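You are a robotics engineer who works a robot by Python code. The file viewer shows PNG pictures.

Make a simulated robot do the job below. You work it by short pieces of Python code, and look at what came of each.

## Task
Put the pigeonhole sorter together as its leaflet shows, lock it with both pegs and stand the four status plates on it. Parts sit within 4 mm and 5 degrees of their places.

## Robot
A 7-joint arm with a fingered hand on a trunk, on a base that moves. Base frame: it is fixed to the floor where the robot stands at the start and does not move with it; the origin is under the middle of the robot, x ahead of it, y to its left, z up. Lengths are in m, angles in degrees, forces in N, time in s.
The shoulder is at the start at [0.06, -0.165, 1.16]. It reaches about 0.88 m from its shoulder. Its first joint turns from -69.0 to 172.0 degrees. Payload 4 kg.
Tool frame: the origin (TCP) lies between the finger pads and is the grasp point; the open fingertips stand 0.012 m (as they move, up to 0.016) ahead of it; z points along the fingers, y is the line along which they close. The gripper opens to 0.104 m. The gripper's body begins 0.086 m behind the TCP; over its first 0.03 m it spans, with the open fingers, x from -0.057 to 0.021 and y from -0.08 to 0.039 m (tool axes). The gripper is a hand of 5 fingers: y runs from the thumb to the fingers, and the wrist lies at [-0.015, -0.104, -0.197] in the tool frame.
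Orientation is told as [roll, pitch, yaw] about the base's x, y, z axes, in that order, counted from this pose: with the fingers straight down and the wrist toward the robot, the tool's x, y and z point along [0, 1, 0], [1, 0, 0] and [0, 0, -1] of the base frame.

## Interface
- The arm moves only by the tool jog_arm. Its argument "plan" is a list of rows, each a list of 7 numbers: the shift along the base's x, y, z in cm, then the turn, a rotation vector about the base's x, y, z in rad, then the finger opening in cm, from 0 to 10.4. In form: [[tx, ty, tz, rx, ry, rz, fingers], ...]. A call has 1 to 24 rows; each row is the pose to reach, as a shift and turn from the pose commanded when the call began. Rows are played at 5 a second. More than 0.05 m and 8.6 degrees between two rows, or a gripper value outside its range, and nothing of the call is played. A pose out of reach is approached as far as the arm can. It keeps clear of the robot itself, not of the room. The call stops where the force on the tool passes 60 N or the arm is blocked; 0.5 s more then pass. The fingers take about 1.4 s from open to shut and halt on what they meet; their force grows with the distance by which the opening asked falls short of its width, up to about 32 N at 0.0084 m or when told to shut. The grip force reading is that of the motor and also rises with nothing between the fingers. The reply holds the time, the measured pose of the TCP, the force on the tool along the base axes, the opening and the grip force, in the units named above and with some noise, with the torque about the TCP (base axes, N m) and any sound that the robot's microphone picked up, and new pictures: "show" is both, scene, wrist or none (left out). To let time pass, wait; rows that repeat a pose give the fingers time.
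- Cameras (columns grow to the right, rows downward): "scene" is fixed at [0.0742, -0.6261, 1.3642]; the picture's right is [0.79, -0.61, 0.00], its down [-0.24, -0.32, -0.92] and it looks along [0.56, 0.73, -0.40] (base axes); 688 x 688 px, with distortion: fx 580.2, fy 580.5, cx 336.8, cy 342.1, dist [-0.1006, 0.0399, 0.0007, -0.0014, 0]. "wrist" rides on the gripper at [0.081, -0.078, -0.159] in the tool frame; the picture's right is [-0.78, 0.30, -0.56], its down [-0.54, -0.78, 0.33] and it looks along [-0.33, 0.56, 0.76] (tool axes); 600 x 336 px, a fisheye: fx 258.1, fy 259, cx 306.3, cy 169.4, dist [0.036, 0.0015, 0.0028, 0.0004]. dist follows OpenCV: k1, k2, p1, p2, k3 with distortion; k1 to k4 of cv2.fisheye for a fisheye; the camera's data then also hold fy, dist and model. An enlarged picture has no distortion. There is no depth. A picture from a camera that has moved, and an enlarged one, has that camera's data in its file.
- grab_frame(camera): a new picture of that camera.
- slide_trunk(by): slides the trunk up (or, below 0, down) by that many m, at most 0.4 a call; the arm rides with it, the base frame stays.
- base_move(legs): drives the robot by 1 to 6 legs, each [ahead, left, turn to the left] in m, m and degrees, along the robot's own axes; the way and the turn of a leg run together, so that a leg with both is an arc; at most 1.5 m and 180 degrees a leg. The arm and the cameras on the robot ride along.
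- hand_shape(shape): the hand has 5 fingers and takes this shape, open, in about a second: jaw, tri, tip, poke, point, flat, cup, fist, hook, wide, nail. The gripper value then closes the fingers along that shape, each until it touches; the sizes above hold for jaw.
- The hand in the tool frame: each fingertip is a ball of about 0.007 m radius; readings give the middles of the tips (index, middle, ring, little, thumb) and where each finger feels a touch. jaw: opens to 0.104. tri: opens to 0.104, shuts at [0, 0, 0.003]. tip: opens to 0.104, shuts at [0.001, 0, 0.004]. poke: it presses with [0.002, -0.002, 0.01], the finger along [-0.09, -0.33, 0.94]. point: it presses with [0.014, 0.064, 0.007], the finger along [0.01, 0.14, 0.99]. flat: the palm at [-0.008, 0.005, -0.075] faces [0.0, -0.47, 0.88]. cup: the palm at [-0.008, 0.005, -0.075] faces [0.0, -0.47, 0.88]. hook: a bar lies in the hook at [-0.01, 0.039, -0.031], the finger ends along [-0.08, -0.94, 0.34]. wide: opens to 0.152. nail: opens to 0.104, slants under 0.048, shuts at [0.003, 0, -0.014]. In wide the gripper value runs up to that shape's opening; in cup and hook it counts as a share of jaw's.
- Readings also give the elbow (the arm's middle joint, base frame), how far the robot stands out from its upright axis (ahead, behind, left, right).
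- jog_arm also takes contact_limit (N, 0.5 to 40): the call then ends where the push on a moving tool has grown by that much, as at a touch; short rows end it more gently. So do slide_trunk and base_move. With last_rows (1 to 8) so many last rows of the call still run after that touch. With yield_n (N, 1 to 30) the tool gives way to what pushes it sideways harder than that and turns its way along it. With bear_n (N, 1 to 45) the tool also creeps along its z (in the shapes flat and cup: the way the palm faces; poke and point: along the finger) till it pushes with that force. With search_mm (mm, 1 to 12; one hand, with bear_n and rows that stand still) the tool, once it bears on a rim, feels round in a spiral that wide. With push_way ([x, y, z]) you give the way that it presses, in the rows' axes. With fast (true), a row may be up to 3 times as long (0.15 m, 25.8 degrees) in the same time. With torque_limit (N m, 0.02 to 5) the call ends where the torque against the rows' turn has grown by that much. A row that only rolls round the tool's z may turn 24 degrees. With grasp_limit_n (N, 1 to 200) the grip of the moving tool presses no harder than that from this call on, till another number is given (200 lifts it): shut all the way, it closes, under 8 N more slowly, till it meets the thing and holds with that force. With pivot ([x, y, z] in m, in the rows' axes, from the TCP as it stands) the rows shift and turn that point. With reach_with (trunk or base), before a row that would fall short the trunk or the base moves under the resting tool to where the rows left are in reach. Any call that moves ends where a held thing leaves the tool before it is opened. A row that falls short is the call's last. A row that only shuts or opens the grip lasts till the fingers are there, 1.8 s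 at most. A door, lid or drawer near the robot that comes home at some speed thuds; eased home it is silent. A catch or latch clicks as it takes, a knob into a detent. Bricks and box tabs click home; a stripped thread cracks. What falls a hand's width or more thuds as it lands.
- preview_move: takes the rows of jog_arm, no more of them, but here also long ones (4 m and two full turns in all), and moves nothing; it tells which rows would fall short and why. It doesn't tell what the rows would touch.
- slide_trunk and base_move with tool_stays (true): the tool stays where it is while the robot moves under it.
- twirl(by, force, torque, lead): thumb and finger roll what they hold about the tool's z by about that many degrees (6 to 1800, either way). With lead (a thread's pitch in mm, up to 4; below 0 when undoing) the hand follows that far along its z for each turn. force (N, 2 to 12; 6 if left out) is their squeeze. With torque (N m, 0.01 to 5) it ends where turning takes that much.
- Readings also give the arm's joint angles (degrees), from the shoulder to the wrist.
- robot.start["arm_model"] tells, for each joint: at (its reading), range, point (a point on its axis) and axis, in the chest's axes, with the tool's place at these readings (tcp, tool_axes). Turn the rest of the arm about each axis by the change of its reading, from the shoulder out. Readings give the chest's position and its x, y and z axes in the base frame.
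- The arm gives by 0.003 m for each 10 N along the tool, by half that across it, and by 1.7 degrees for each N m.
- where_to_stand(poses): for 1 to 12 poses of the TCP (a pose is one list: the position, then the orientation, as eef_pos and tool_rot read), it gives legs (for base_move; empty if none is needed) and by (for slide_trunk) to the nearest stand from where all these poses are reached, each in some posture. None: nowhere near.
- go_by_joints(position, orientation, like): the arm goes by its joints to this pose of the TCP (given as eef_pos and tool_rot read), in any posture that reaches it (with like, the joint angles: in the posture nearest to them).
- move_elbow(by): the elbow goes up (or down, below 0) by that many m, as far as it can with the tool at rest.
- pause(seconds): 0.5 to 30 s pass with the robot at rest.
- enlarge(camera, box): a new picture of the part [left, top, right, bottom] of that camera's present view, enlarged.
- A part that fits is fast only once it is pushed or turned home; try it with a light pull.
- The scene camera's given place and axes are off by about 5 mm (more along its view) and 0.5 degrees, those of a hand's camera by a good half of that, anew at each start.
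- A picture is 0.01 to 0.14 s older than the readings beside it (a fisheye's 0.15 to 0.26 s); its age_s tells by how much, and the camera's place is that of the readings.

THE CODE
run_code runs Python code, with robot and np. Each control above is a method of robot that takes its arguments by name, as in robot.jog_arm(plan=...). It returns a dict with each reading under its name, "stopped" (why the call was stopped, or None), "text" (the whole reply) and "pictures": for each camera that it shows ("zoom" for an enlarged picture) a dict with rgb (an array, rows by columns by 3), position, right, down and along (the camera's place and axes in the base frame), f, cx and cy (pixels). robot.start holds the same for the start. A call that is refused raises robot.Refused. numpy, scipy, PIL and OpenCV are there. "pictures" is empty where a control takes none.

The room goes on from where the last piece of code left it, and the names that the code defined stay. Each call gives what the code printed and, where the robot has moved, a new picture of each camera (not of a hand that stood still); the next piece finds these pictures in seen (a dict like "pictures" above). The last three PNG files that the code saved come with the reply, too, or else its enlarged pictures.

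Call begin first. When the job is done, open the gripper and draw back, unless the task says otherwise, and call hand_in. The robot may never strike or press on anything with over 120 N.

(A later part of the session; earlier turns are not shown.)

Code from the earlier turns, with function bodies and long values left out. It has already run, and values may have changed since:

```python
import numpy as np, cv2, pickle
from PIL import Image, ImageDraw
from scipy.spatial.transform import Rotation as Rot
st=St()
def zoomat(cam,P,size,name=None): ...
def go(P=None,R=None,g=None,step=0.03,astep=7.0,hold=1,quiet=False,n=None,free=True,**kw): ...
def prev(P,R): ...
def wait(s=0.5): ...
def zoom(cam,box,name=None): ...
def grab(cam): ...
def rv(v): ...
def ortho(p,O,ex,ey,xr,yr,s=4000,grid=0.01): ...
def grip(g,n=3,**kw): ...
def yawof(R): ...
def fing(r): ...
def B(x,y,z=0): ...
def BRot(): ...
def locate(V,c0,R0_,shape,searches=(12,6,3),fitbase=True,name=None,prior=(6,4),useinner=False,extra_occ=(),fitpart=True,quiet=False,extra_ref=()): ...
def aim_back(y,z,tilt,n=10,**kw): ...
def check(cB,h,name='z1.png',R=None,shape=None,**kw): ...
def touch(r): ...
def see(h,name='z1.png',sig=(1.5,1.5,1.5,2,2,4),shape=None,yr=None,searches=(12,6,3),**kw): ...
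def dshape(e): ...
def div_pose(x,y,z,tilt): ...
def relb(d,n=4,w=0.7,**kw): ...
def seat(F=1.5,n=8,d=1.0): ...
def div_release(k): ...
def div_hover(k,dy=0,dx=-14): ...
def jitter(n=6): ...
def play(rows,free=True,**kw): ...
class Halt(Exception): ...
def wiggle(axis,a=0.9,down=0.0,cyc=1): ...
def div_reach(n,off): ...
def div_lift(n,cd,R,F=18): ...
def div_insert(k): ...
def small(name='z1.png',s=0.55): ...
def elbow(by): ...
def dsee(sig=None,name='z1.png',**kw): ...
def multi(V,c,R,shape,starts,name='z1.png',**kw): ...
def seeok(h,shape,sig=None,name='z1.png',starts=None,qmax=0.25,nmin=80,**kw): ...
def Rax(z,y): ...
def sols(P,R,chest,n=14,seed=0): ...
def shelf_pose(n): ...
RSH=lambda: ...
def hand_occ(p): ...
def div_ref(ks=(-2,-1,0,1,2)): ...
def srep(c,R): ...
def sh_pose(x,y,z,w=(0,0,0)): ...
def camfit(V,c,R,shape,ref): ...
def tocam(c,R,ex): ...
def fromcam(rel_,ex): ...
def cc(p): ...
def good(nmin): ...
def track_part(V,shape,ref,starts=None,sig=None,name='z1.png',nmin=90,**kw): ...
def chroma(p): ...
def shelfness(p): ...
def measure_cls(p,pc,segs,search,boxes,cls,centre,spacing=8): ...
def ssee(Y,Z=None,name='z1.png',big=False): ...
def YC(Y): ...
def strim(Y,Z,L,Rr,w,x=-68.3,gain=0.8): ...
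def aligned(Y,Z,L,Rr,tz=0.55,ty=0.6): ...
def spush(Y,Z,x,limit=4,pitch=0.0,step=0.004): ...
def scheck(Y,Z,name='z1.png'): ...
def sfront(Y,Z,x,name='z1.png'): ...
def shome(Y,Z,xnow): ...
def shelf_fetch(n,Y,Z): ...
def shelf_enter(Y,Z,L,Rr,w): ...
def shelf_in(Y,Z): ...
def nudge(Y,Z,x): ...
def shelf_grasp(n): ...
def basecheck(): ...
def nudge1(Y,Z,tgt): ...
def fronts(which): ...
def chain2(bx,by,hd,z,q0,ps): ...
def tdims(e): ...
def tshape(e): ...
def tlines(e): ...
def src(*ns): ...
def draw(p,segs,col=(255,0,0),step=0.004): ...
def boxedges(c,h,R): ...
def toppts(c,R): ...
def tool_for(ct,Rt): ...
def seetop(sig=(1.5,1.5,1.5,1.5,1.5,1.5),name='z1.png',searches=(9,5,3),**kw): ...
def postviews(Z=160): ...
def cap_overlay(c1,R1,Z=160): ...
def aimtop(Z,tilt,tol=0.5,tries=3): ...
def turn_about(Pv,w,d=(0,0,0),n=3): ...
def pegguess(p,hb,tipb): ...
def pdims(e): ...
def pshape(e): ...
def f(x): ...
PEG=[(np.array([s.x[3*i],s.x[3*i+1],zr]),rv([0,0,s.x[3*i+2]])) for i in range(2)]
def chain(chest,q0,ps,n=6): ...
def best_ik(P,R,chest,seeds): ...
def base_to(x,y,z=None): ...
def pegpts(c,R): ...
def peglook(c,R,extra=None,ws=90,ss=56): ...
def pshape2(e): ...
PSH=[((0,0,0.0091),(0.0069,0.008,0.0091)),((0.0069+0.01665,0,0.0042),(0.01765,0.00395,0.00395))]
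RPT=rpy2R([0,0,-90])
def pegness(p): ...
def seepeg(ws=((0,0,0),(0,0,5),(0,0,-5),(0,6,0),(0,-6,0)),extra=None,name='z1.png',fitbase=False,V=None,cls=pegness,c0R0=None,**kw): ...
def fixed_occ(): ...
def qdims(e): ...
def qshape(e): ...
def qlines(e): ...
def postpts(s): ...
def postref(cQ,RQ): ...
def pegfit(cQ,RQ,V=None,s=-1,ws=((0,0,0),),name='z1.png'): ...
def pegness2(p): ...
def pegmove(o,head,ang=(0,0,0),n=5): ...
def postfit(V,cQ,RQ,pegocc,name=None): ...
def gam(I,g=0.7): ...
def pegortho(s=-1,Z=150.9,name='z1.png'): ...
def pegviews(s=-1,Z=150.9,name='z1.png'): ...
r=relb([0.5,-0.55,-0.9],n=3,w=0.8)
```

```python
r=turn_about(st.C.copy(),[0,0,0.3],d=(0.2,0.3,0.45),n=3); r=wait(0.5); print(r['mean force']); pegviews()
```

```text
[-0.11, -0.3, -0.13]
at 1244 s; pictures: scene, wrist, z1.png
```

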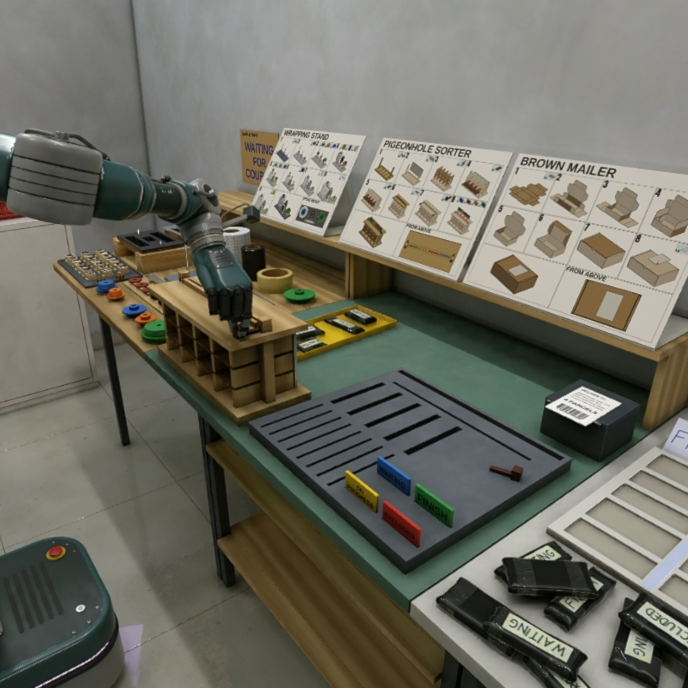

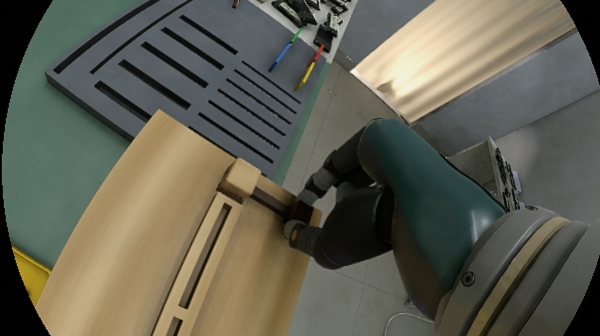

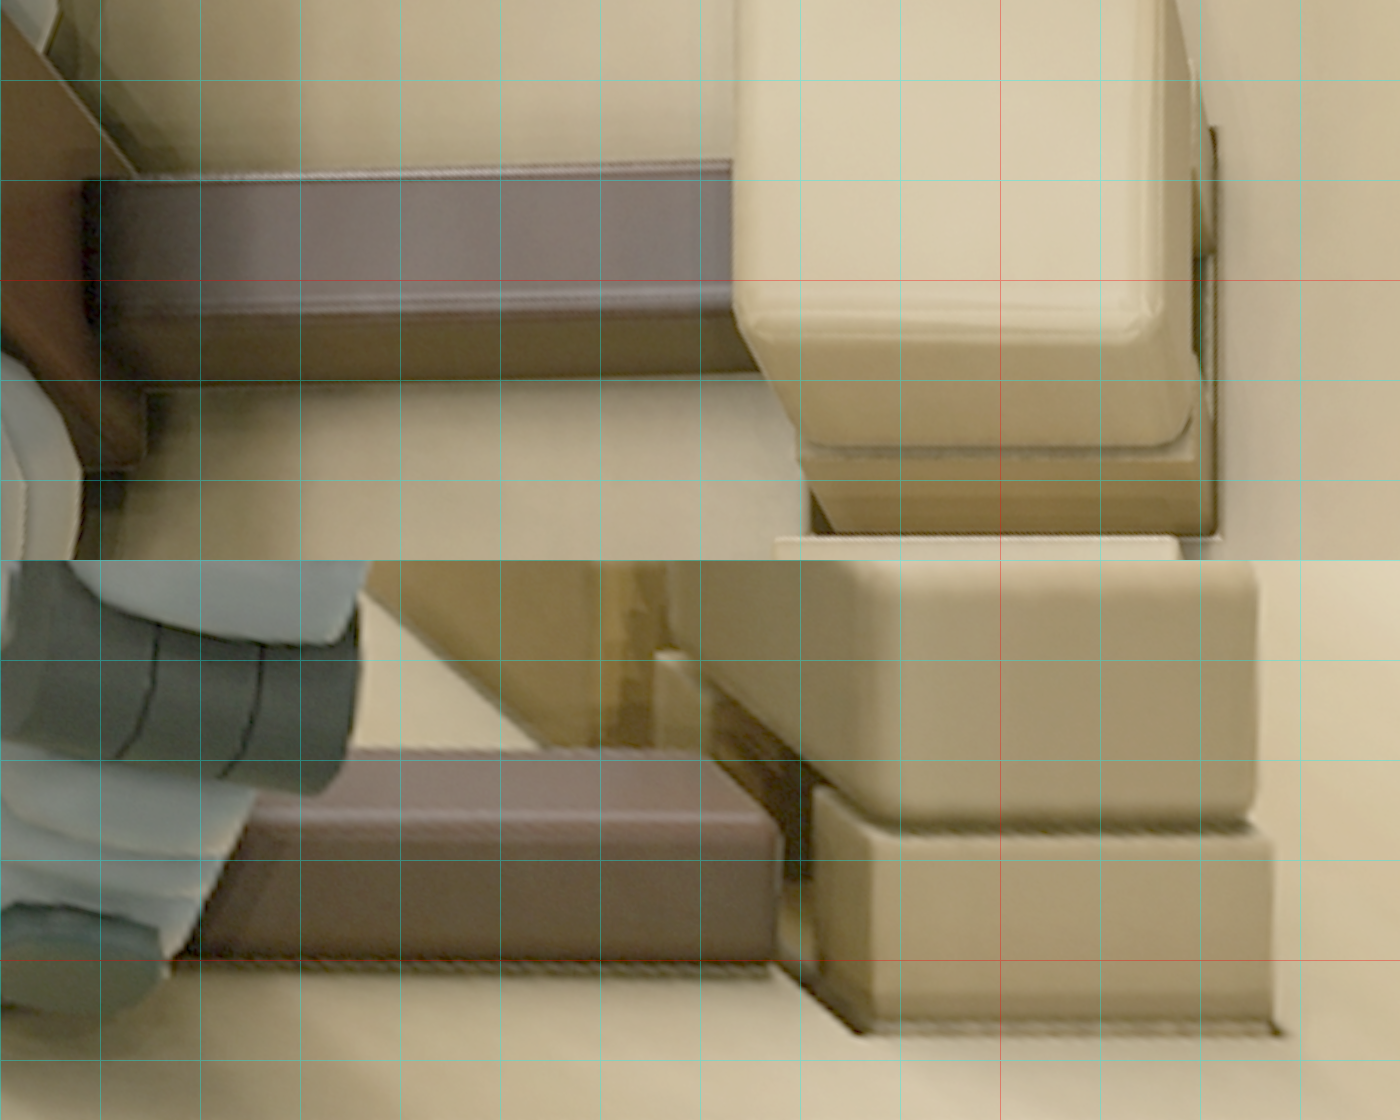

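```python
from scipy.ndimage import gaussian_filter1d as gf1
def pegy(s=-1,u_tip=(640,715),u_root=(200,300),show=False):
    b=dict(zoomat('wrist',B(-24,s*172.4,150),110)); b['rgb']=gam(b['rgb'])
    I=np.array(ortho(b,B(-4,s*172.0,150.9),BRot()[:,0],BRot()[:,1],(-0.050,0.020),(-0.014,0.014),s=20000,grid=1.0)).astype(float)
    def edge(u,v0,v1,sg):
        pr=np.median(I[:,u[0]:u[1],1],axis=1); pr[279:282]=(pr[277]+pr[283])/2; g=sg*gf1(pr,1.5,order=1); return v0+int(np.argmax(g[v0:v1]))
    ft=edge(u_tip,90,270,-1); fr=edge(u_root,90,270,-1)
    pr=np.median(I[:,850:1130,1],axis=1); g=gf1(pr,1.5,order=1)
    # rail's top edge is the strongest rise below the post
    pegy.I=I; pegy.pr=pr
    return ft,fr,g
ft,fr,g=pegy(); print(ft,fr); print([(v,round(g[v],1)) for v in range(420,556) if abs(g[v])>1.0 and abs(g[v])>=abs(g[v-1]) and abs(g[v])>=abs(g[v+1])]); fing(st.r)
```

```text
159 180
[(437, np.float64(-1.0)), (445, np.float64(-4.5)), (451, np.float64(1.5)), (458, np.float64(2.0)), (496, np.float64(-1.6)), (530, np.float64(-4.5)), (536, np.float64(22.7)), (541, np.float64(-2.8)), (545, np.float64(1.7))]
  w 0.0136 gf 6.8 tips [[0.0003, 0.0135, 0.0035], [-0.0086, -0.0025, -0.0585], [-0.0247, -0.0038, -0.065], [-0.0364, -0.0048, -0.0703], [0.0008, -0.0135, 0.0014]] [] meanF [-0.11, -0.3, -0.13] M [-0.01, 0.0, -0.01]
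at 1244 s; pictures: 3451_zoom.png
```

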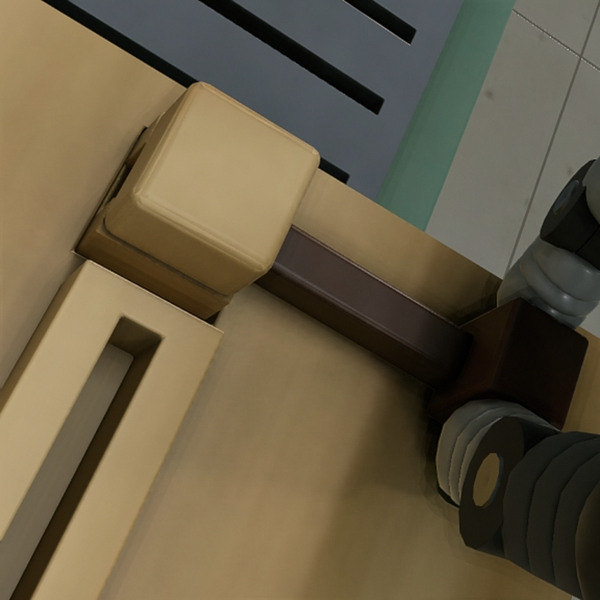

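```python
def pegoff(off=349,**kw):
    ft,fr,g=pegy(**kw); vr=470+int(np.argmax(g[470:558])); y=(ft-(vr-off))/20; yaw=np.degrees((ft-fr)/430); print('   y tip',round(y,2),'yaw',round(yaw,2),'rail',vr); return y,yaw
y,yaw=pegoff()
for i in range(5):
    if abs(y)<=0.3: break
    a=float(np.clip(-yaw*0.5,-1,1)); dy=-y*0.85-np.radians(a)*41
    r=turn_about(st.C.copy(),[0,0,a],d=(0,dy,0),n=3); r=wait(0.5); y,yaw=pegoff()
if abs(y)<=0.3:
    r=relb([4.0,0,0],n=6,w=0.6); print(r['mean force'],touch(r))
pegviews()
```

```text
y tip -1.4 yaw -2.8 rail 536
   y tip -0.35 yaw -1.73 rail 542
   y tip 3.75 yaw 3.33 rail 535
   y tip -1.0 yaw 1.07 rail 556
   y tip 0.0 yaw 0.13 rail 528
[0.32, -0.36, 0.39] ['touch: [[0.0001, 0.0078, 0.0039], -, -, -, [0.0002, -0.0078, 0.0031]]']
at 1253 s; pictures: scene, wrist, z1.png
```

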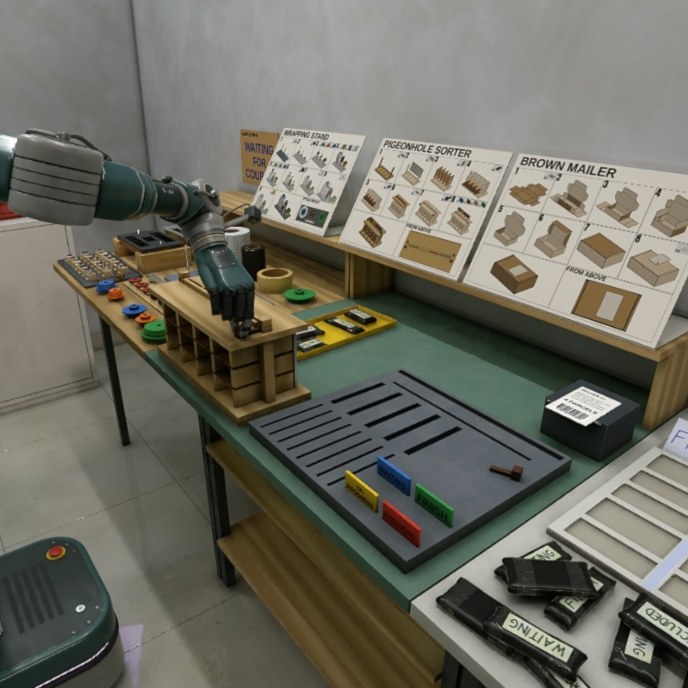

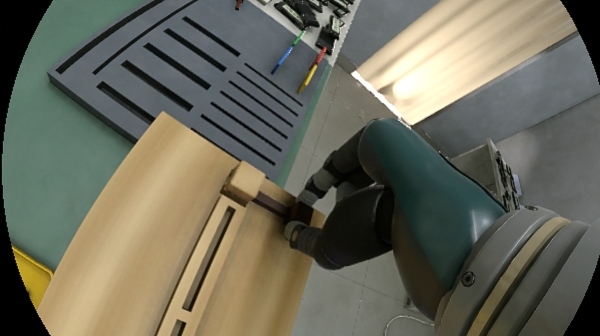

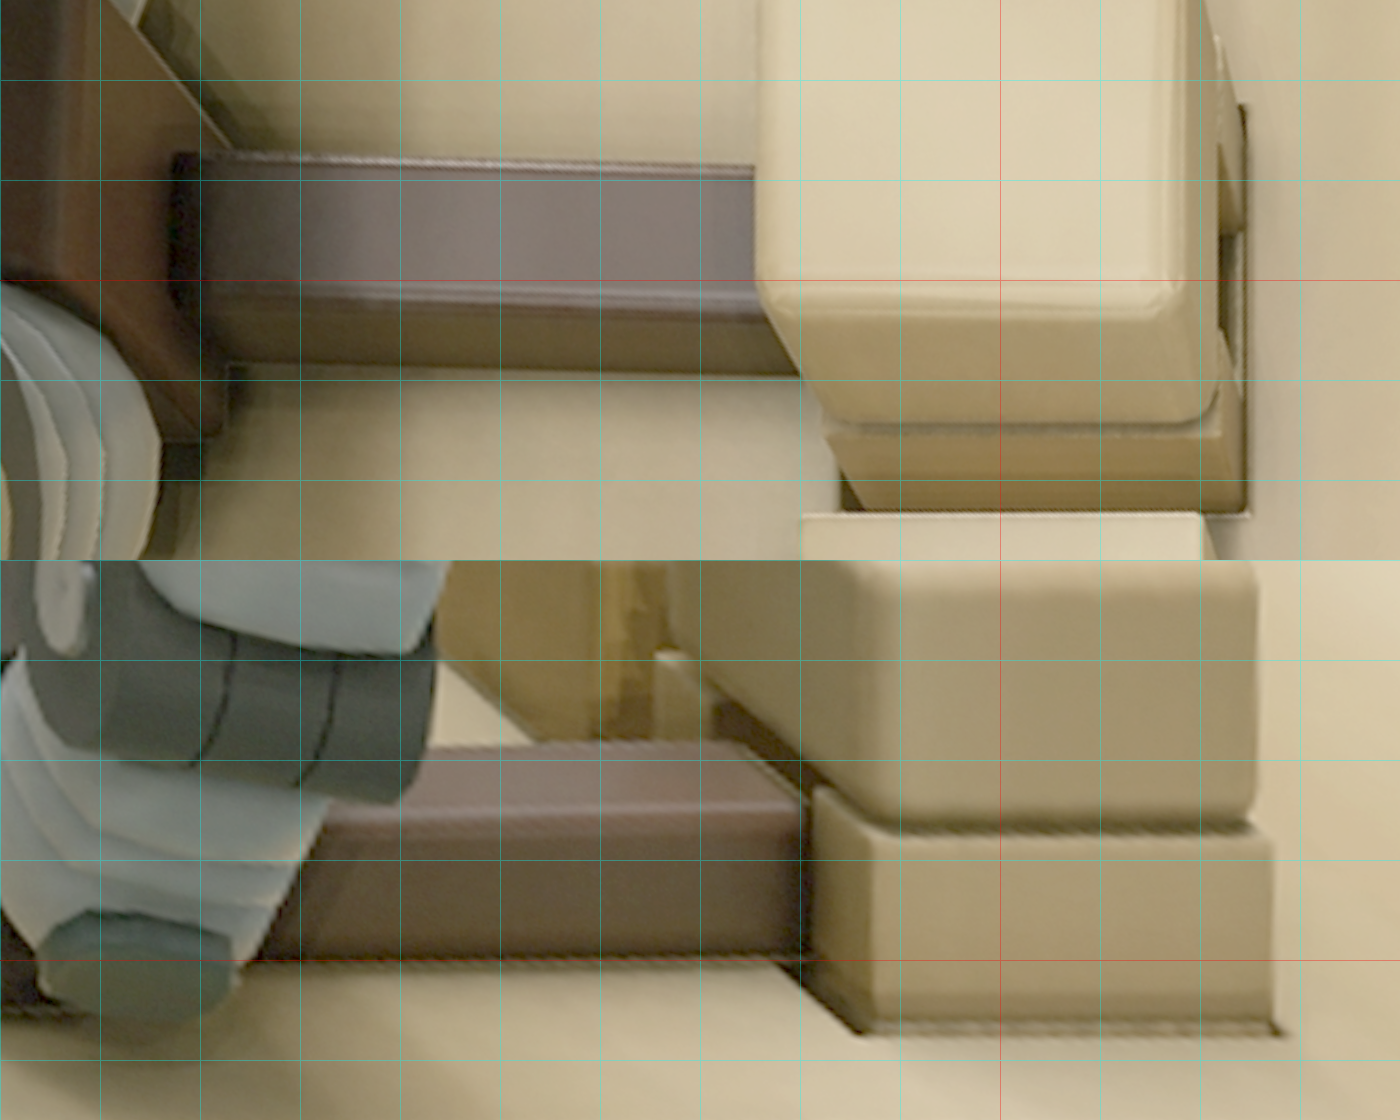

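```python
r=relb([4.0,0,0],n=6,w=0.6); print(r['mean force'],touch(r)); pegviews()
```

```text
[0.15, 0.07, 0.08] ['touch: [[0.0006, 0.0082, 0.0036], -, -, -, [0.0, -0.0081, 0.0037]]']
at 1255 s; pictures: scene, wrist, z1.png
```

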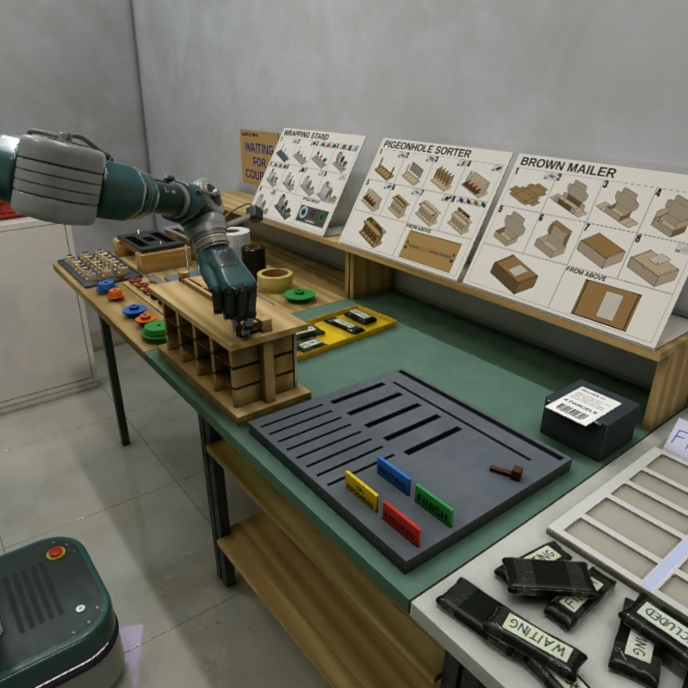

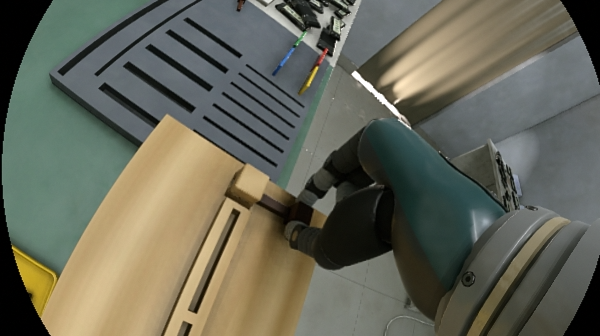

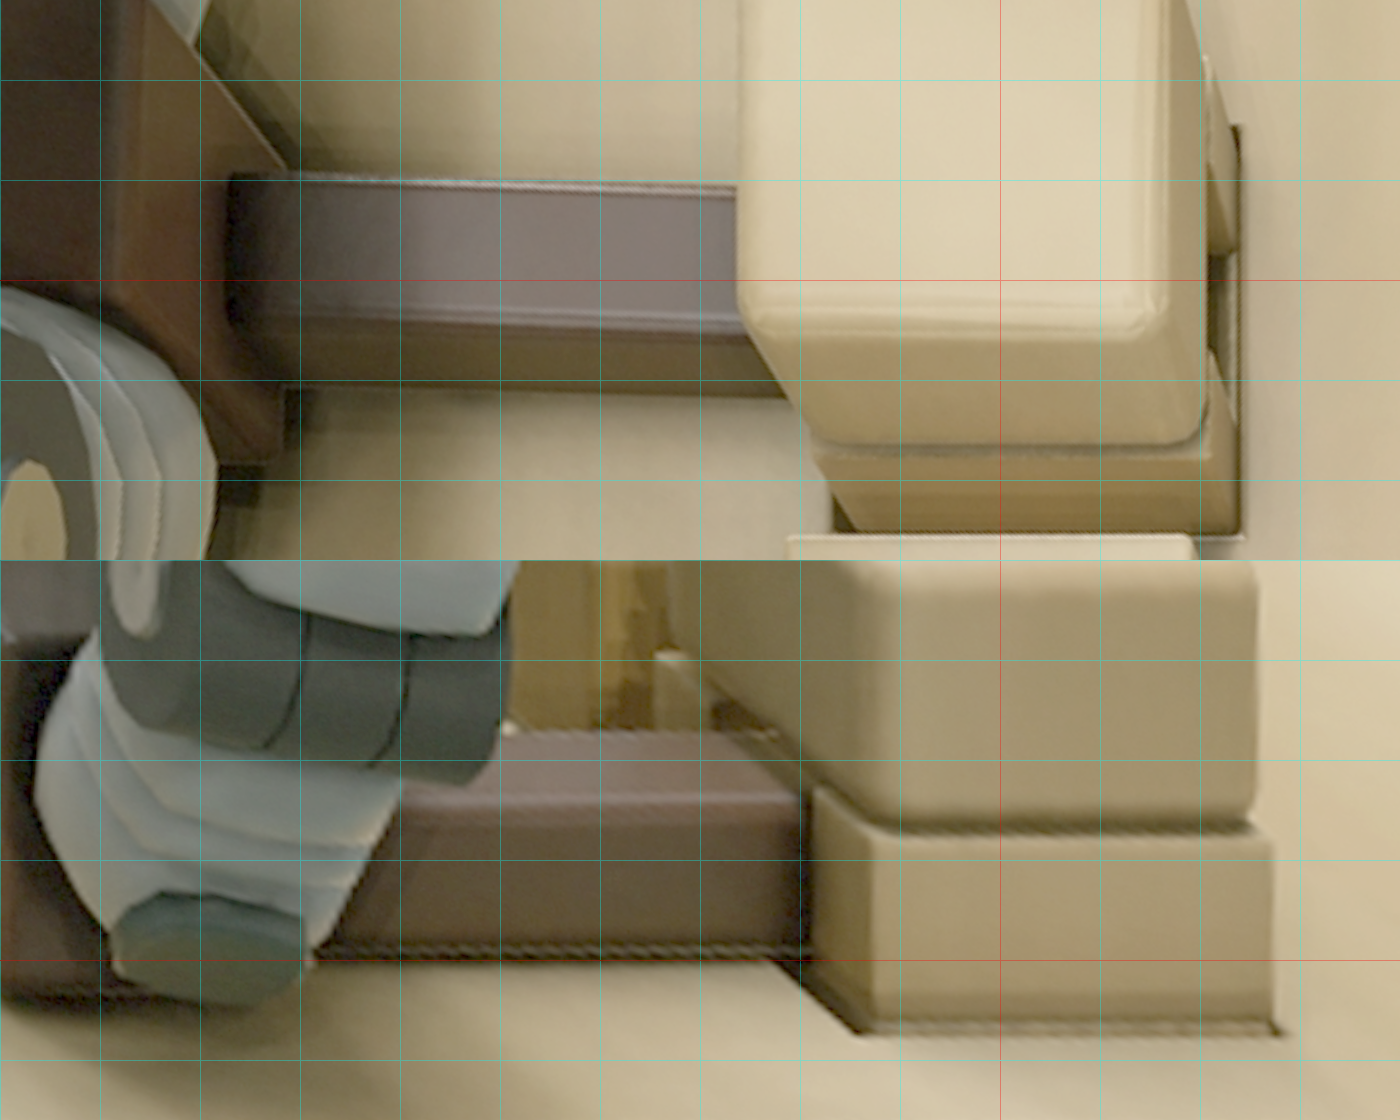

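```python
r=turn_about(st.C.copy(),[0,0,-1.0],d=(3,0.6,-0.3),n=5); print(r['mean force'])
for d in(5,5,5,5):
    r=relb([d,0,0],n=5,w=0.5); print(r['mean force'],touch(r))
    if np.linalg.norm(r['mean force'])>2.0: break
pegviews()
```

```text
[0.08, -0.1, -0.32]
[0.16, 0.25, -0.04] ['touch: [[0.0017, 0.0073, 0.0041], -, -, -, [0.0015, -0.0084, 0.0028]]']
[-0.3, -0.03, -0.03] ['touch: [[0.0004, 0.0074, 0.0045], -, -, -, [0.0008, -0.0086, 0.0029]]']
[0.26, -0.14, 0.01] ['touch: [[-0.0001, 0.0075, 0.0038], -, -, -, [0.0001, -0.0083, 0.003]]']
[-0.6, 0.43, 0.14] ['touch: [[-0.0003, 0.0066, 0.0044], -, -, -, [0.0006, -0.0081, 0.0028]]']
at 1264 s; pictures: scene, wrist, z1.png
```

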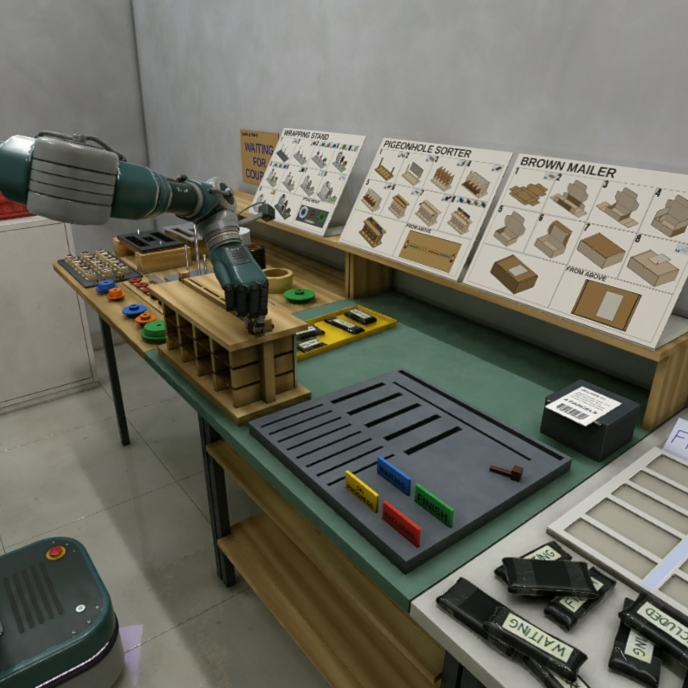

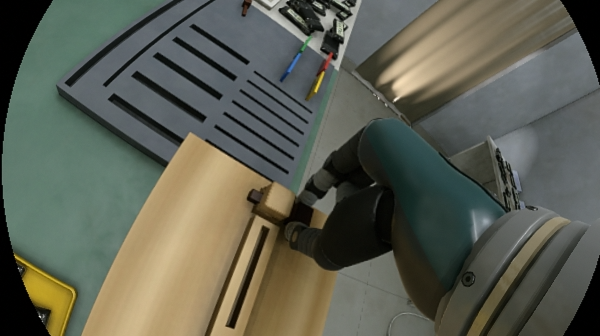

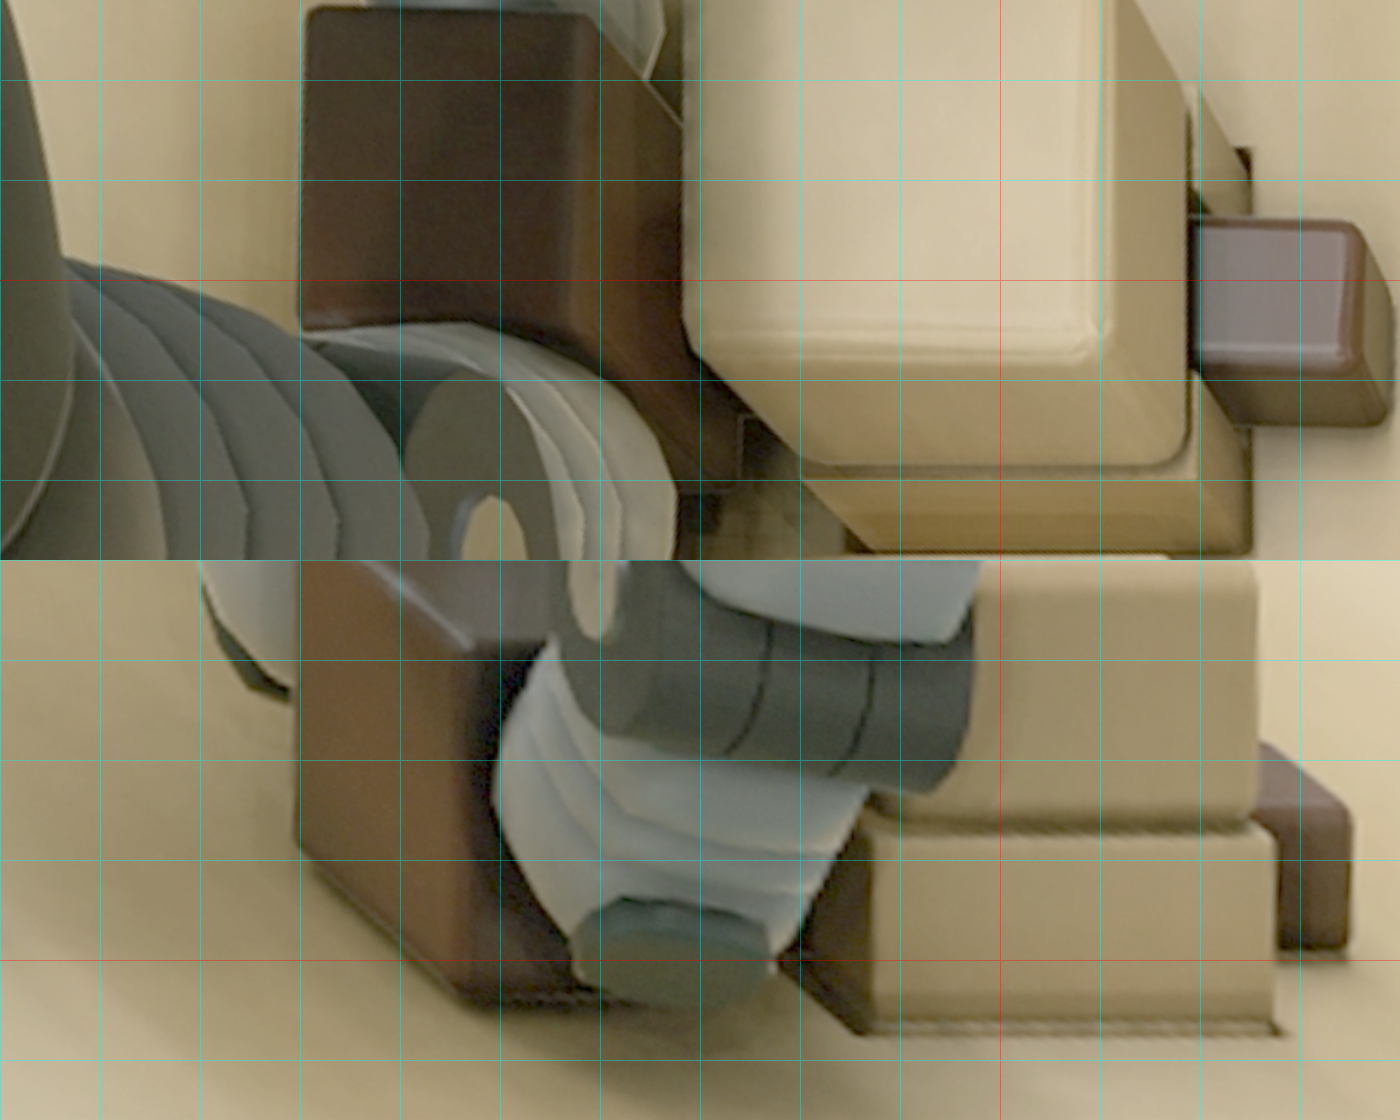

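```python
for d in(3,1.5,1,1,1,0.8):
    r=relb([d,0,0],n=3,w=0.5); print(r['mean force'],touch(r))
    if r['mean force'][0]<-1.5: break
pegviews()
```

```text
[0.08, 0.02, 0.34] ['touch: [[0.0003, 0.0076, 0.0031], -, -, -, [0.0001, -0.0078, 0.0024]]']
[-0.96, 0.54, -0.15] ['touch: [[-0.0001, 0.0064, 0.0039], -, -, -, [0.001, -0.0086, 0.0032]]']
[-1.02, 0.19, 0.19] ['touch: [[-0.0003, 0.0077, 0.0038], -, -, -, [0.0012, -0.009, 0.0032]]']
[-2.15, -0.22, -0.54] ['touch: [[0.0002, 0.007, 0.0034], -, -, -, [0.0011, -0.0087, 0.0029]]']
at 1269 s; pictures: scene, wrist, z1.png
```

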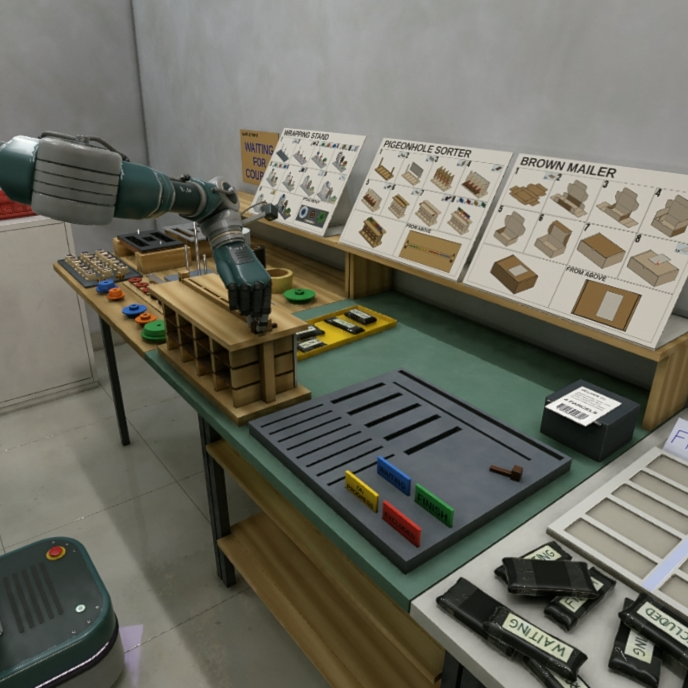

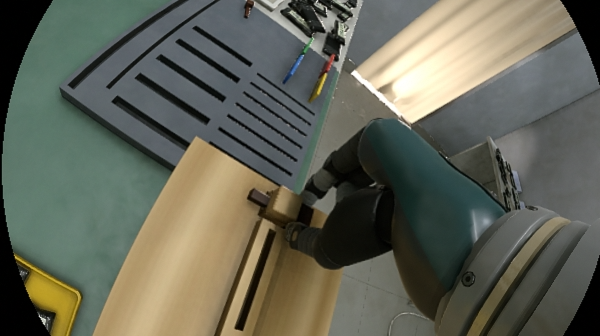

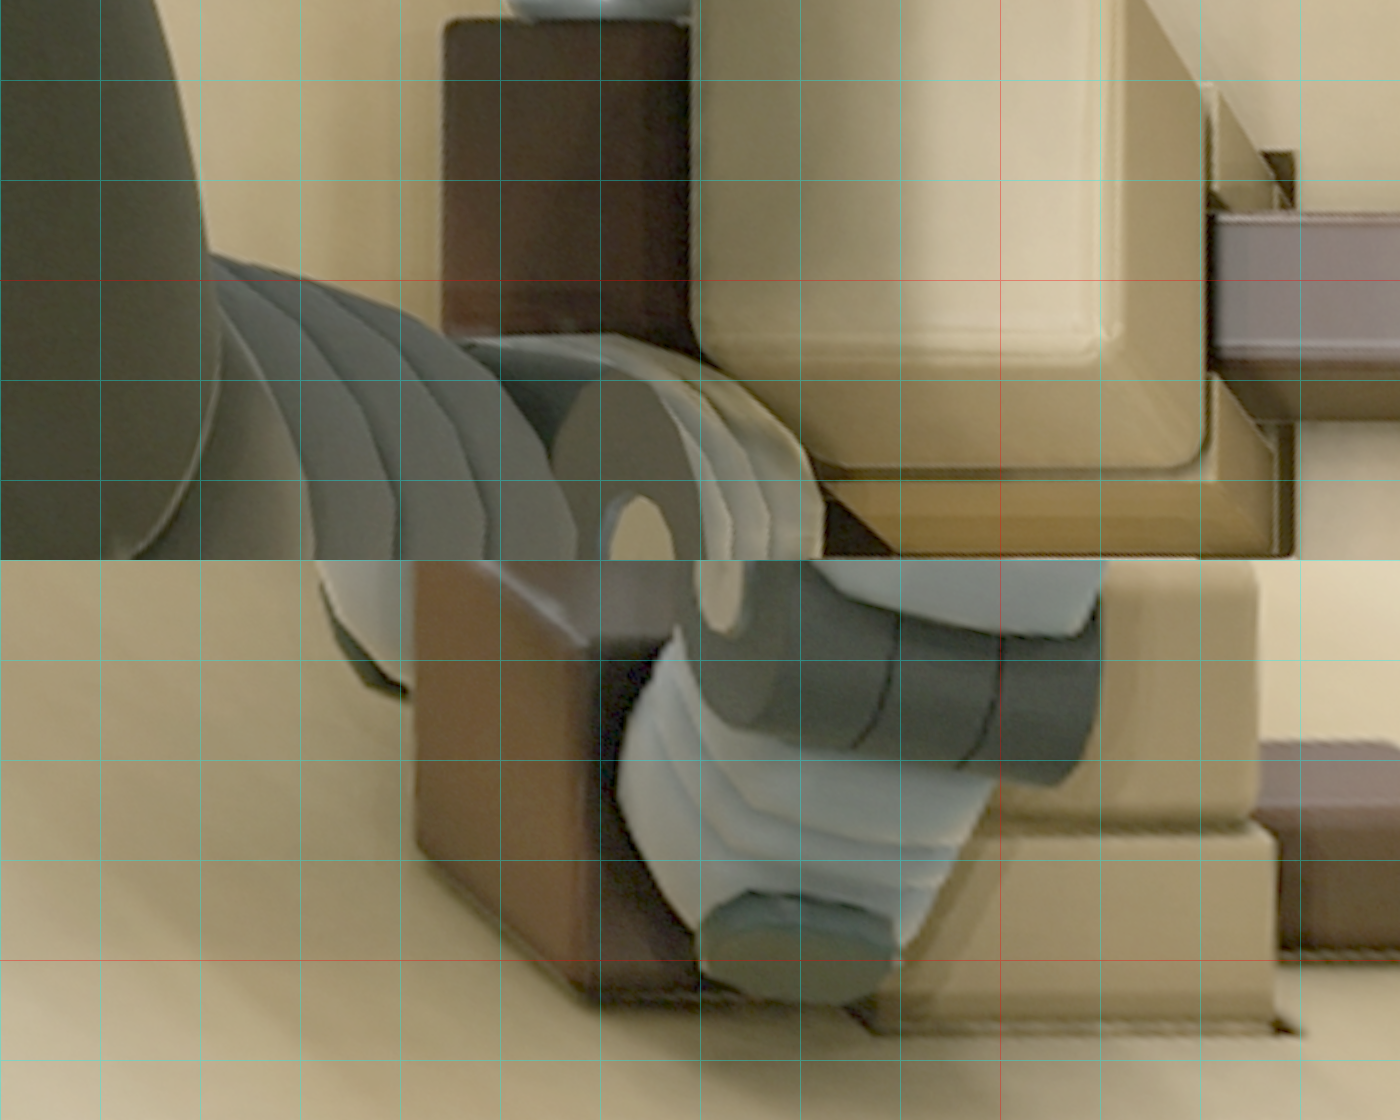

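```python
r=grip(0.026,n=4); fing(r); print(touch(r))
r=relb([-1.5,0,1],n=2,w=0); r=relb([0,0,30],n=6,w=0.8); print(r['mean force'])
a=zoomat('scene',B(-8,-172.4,150),50); b=zoomat('wrist',B(-8,-172.4,150),100)
Image.fromarray(np.hstack([gam(cv2.resize(a['rgb'],(650,650))),gam(cv2.resize(b['rgb'],(650,650)))])).save('z1.png')
```

```text
w 0.0248 gf 0.0 tips [[-0.0001, 0.0208, 0.0041], [-0.0078, -0.0037, -0.0469], [-0.0247, -0.0076, -0.0562], [-0.0363, -0.0087, -0.0618], [-0.0001, -0.023, 0.0025]] [] meanF [-1.4, -0.09, 0.2] M [0.04, 0.01, 0.01]
['touch: [-, -, -, -, [0.0061, -0.0232, 0.0043]]']
[0.2, 0.23, -0.1]
at 1274 s; pictures: scene, wrist, z1.png
```

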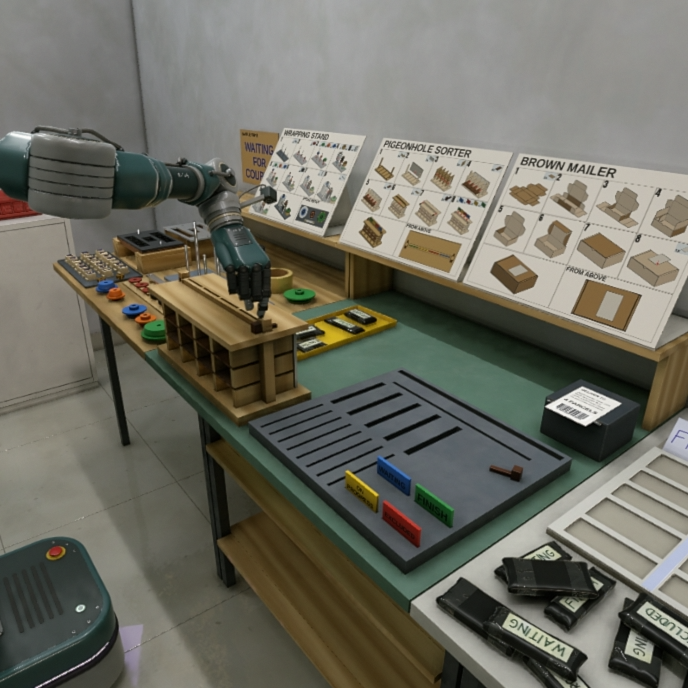

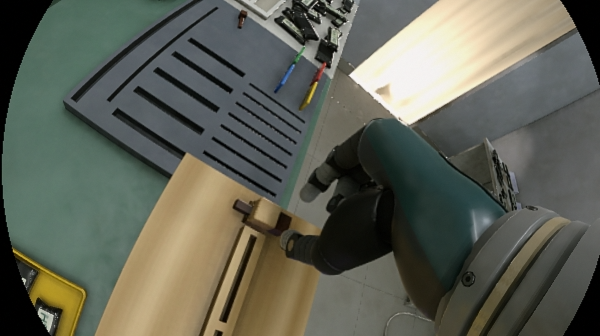

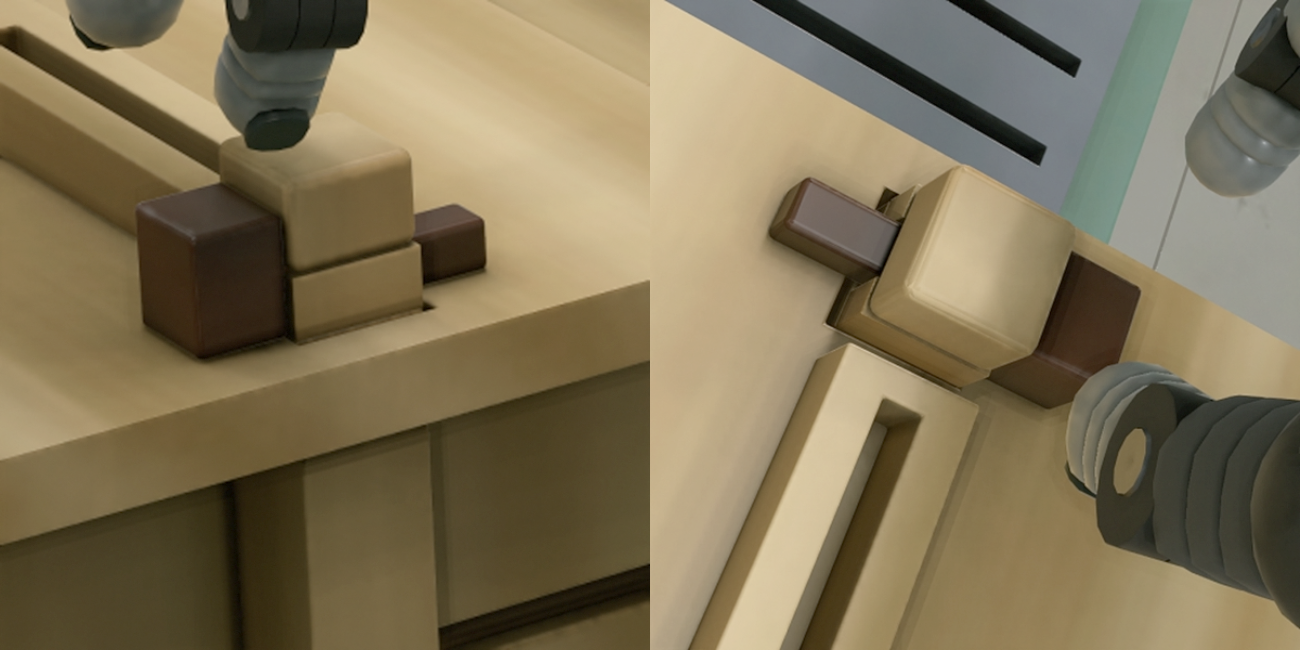

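```python
r=go([0.53,0.22,1.09],[0,0,-70],quiet=True,hold=0,g=0.028)
r=go([0.55,0.33,1.11],[0,0,15],quiet=True)
rodw=grab('wrist'); rods=zoom('scene',[170,220,270,320]); Image.fromarray(rods['rgb']).save('z2.png'); Image.fromarray(rodw['rgb']).save('z3.png')
r=base_to(0.135,0.20,1.26)
cB_,RB_=PEG[1]; Rg=RB_@RPT
print(prev([cB_[0],cB_[1],0.90],Rg))
r=go([cB_[0],cB_[1],0.97],Rg,quiet=True,hold=0)
r=go([cB_[0],cB_[1],0.878],Rg,step=0.02,hold=3); print(r['elbow'])
locate.r=0.0009; pegness.lim={'wrist':1.0,'scene':1.0}
V=peglook(cB_,RB_)
cP,RP=locate(V,cB_+[-0.001,-0.001,0.0007],RB_,PSH,searches=(25,14,7,4),fitbase=False,prior=(3,[0.2,0.4,3]),cls=pegness,name='z1.png'); print(locate.q,cP,np.degrees(Rot.from_matrix(RP).as_euler('xyz')))
```

```text
chest [0.1392 0.1918 1.2611] P [ 0.6359 -0.0851  1.0721] [ 0.2 -0.2 15. ] None
every row is in reach
t 1288.4 P [0.7184, -0.2346, 0.8789] rpy [0.1, -0.1, 21.4] F [0.0, -0.6, -0.1] M [0.04, 0.01, 0.03] w 0.025 gf 0.0 q [64.3, 68.6, -86.8, 71.1, 107.9, -33.2, -32.0]   
[0.3303, -0.2774, 1.2038]
  fit [('wrist', 110, 0.21, 0, 0), ('scene', 118, 0.45, 0, 0)] sd [0.87 0.78 0.79 0.15 0.29 0.18] cams [ 0.41  0.48  1.    0.05 -0.06 -0.02 -0.43 -0.35 -0.17 -0.02  0.02 -0.  ]
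(0.36, 228, 151) [ 0.7197 -0.2342  0.8244] [  0.0091   0.0959 110.812 ]
at 1288 s; pictures: scene, wrist, z2.png, z3.png, z1.png
```

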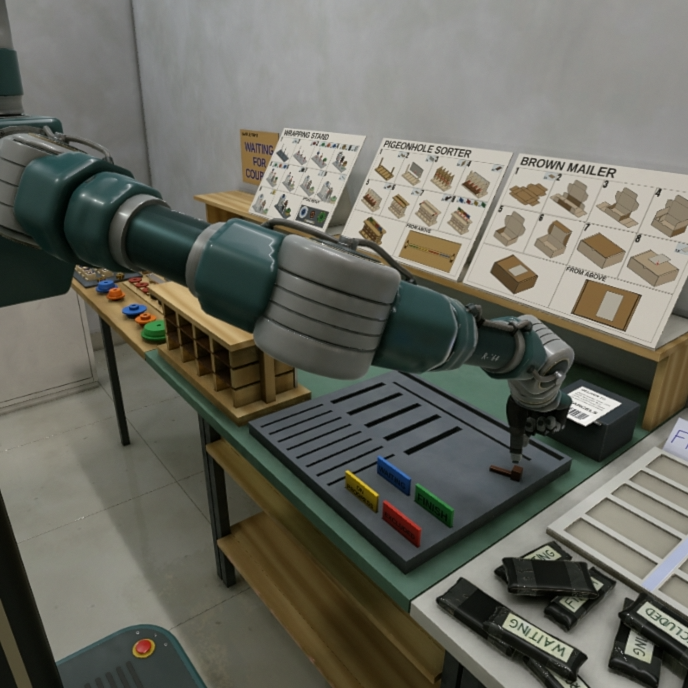

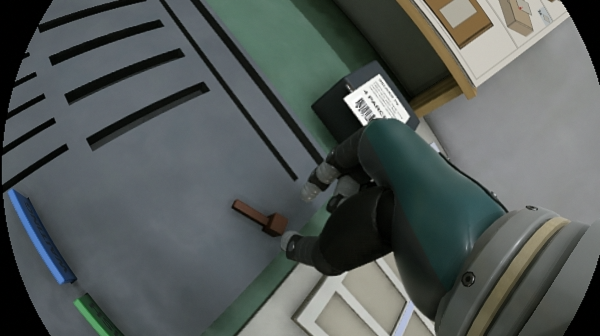

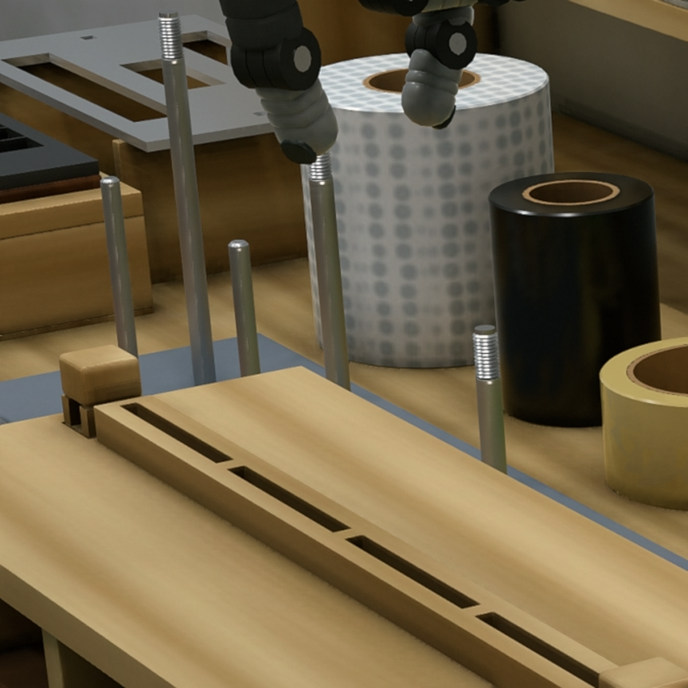

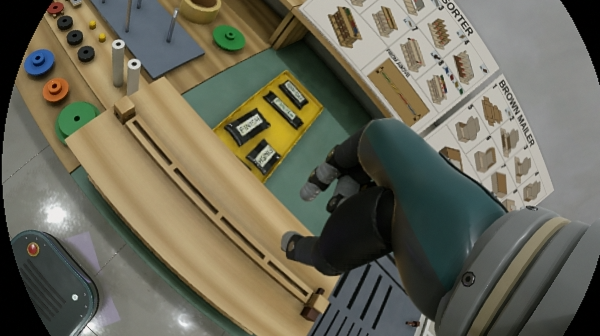

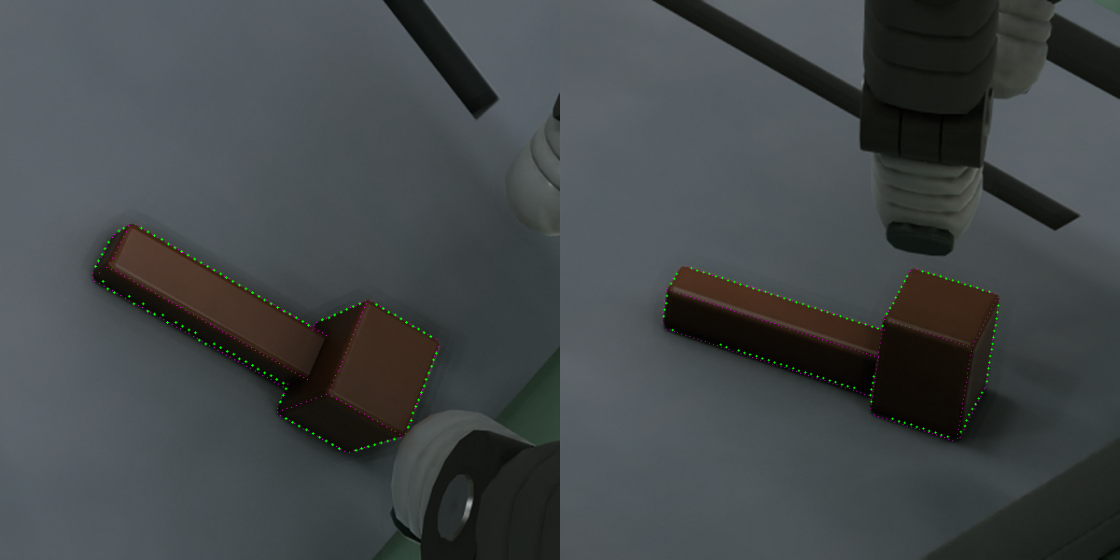

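```python
RP=rv([0,0,yawof(RP)]); Rg=RP@RPT; Pg=np.array([cP[0],cP[1],0.8385])+RP@[-0.0010,0,0]
r=go(Pg+[0,0,0.015],Rg,step=0.01,quiet=True,hold=2,g=0.029)
r=go(Pg,Rg,step=0.004,contact_limit=3,hold=2); r=wait(0.5); fing(r); print(touch(r))
assert not r['stopped'] and not touch(r)
a=zoomat('scene',st.C,56); b=zoomat('wrist',st.C+st.CR@[0.01,0,0.005],100)
Image.fromarray(np.hstack([cv2.resize(a['rgb'],(600,600)),b['rgb']])).save('z2.png')
```

```text
t 1290.8 P [0.7189, -0.2349, 0.8376] rpy [0.0, 0.4, 20.8] F [0.5, 0.8, -0.3] M [-0.01, -0.01, -0.01] w 0.0258 gf 0.0 q [59.2, 64.9, -85.4, 65.7, 110.8, -30.3, -36.4]   
  w 0.0258 gf 0.0 tips [[-0.0001, 0.0221, 0.0037], [-0.0096, -0.0041, -0.0471], [-0.0247, -0.0076, -0.0562], [-0.0363, -0.0087, -0.0618], [0.0001, -0.0217, 0.0035]] [] meanF [-0.01, 0.06, 0.32] M [0.02, -0.03, 0.02]
[]
at 1291 s; pictures: scene, wrist, z2.png
```

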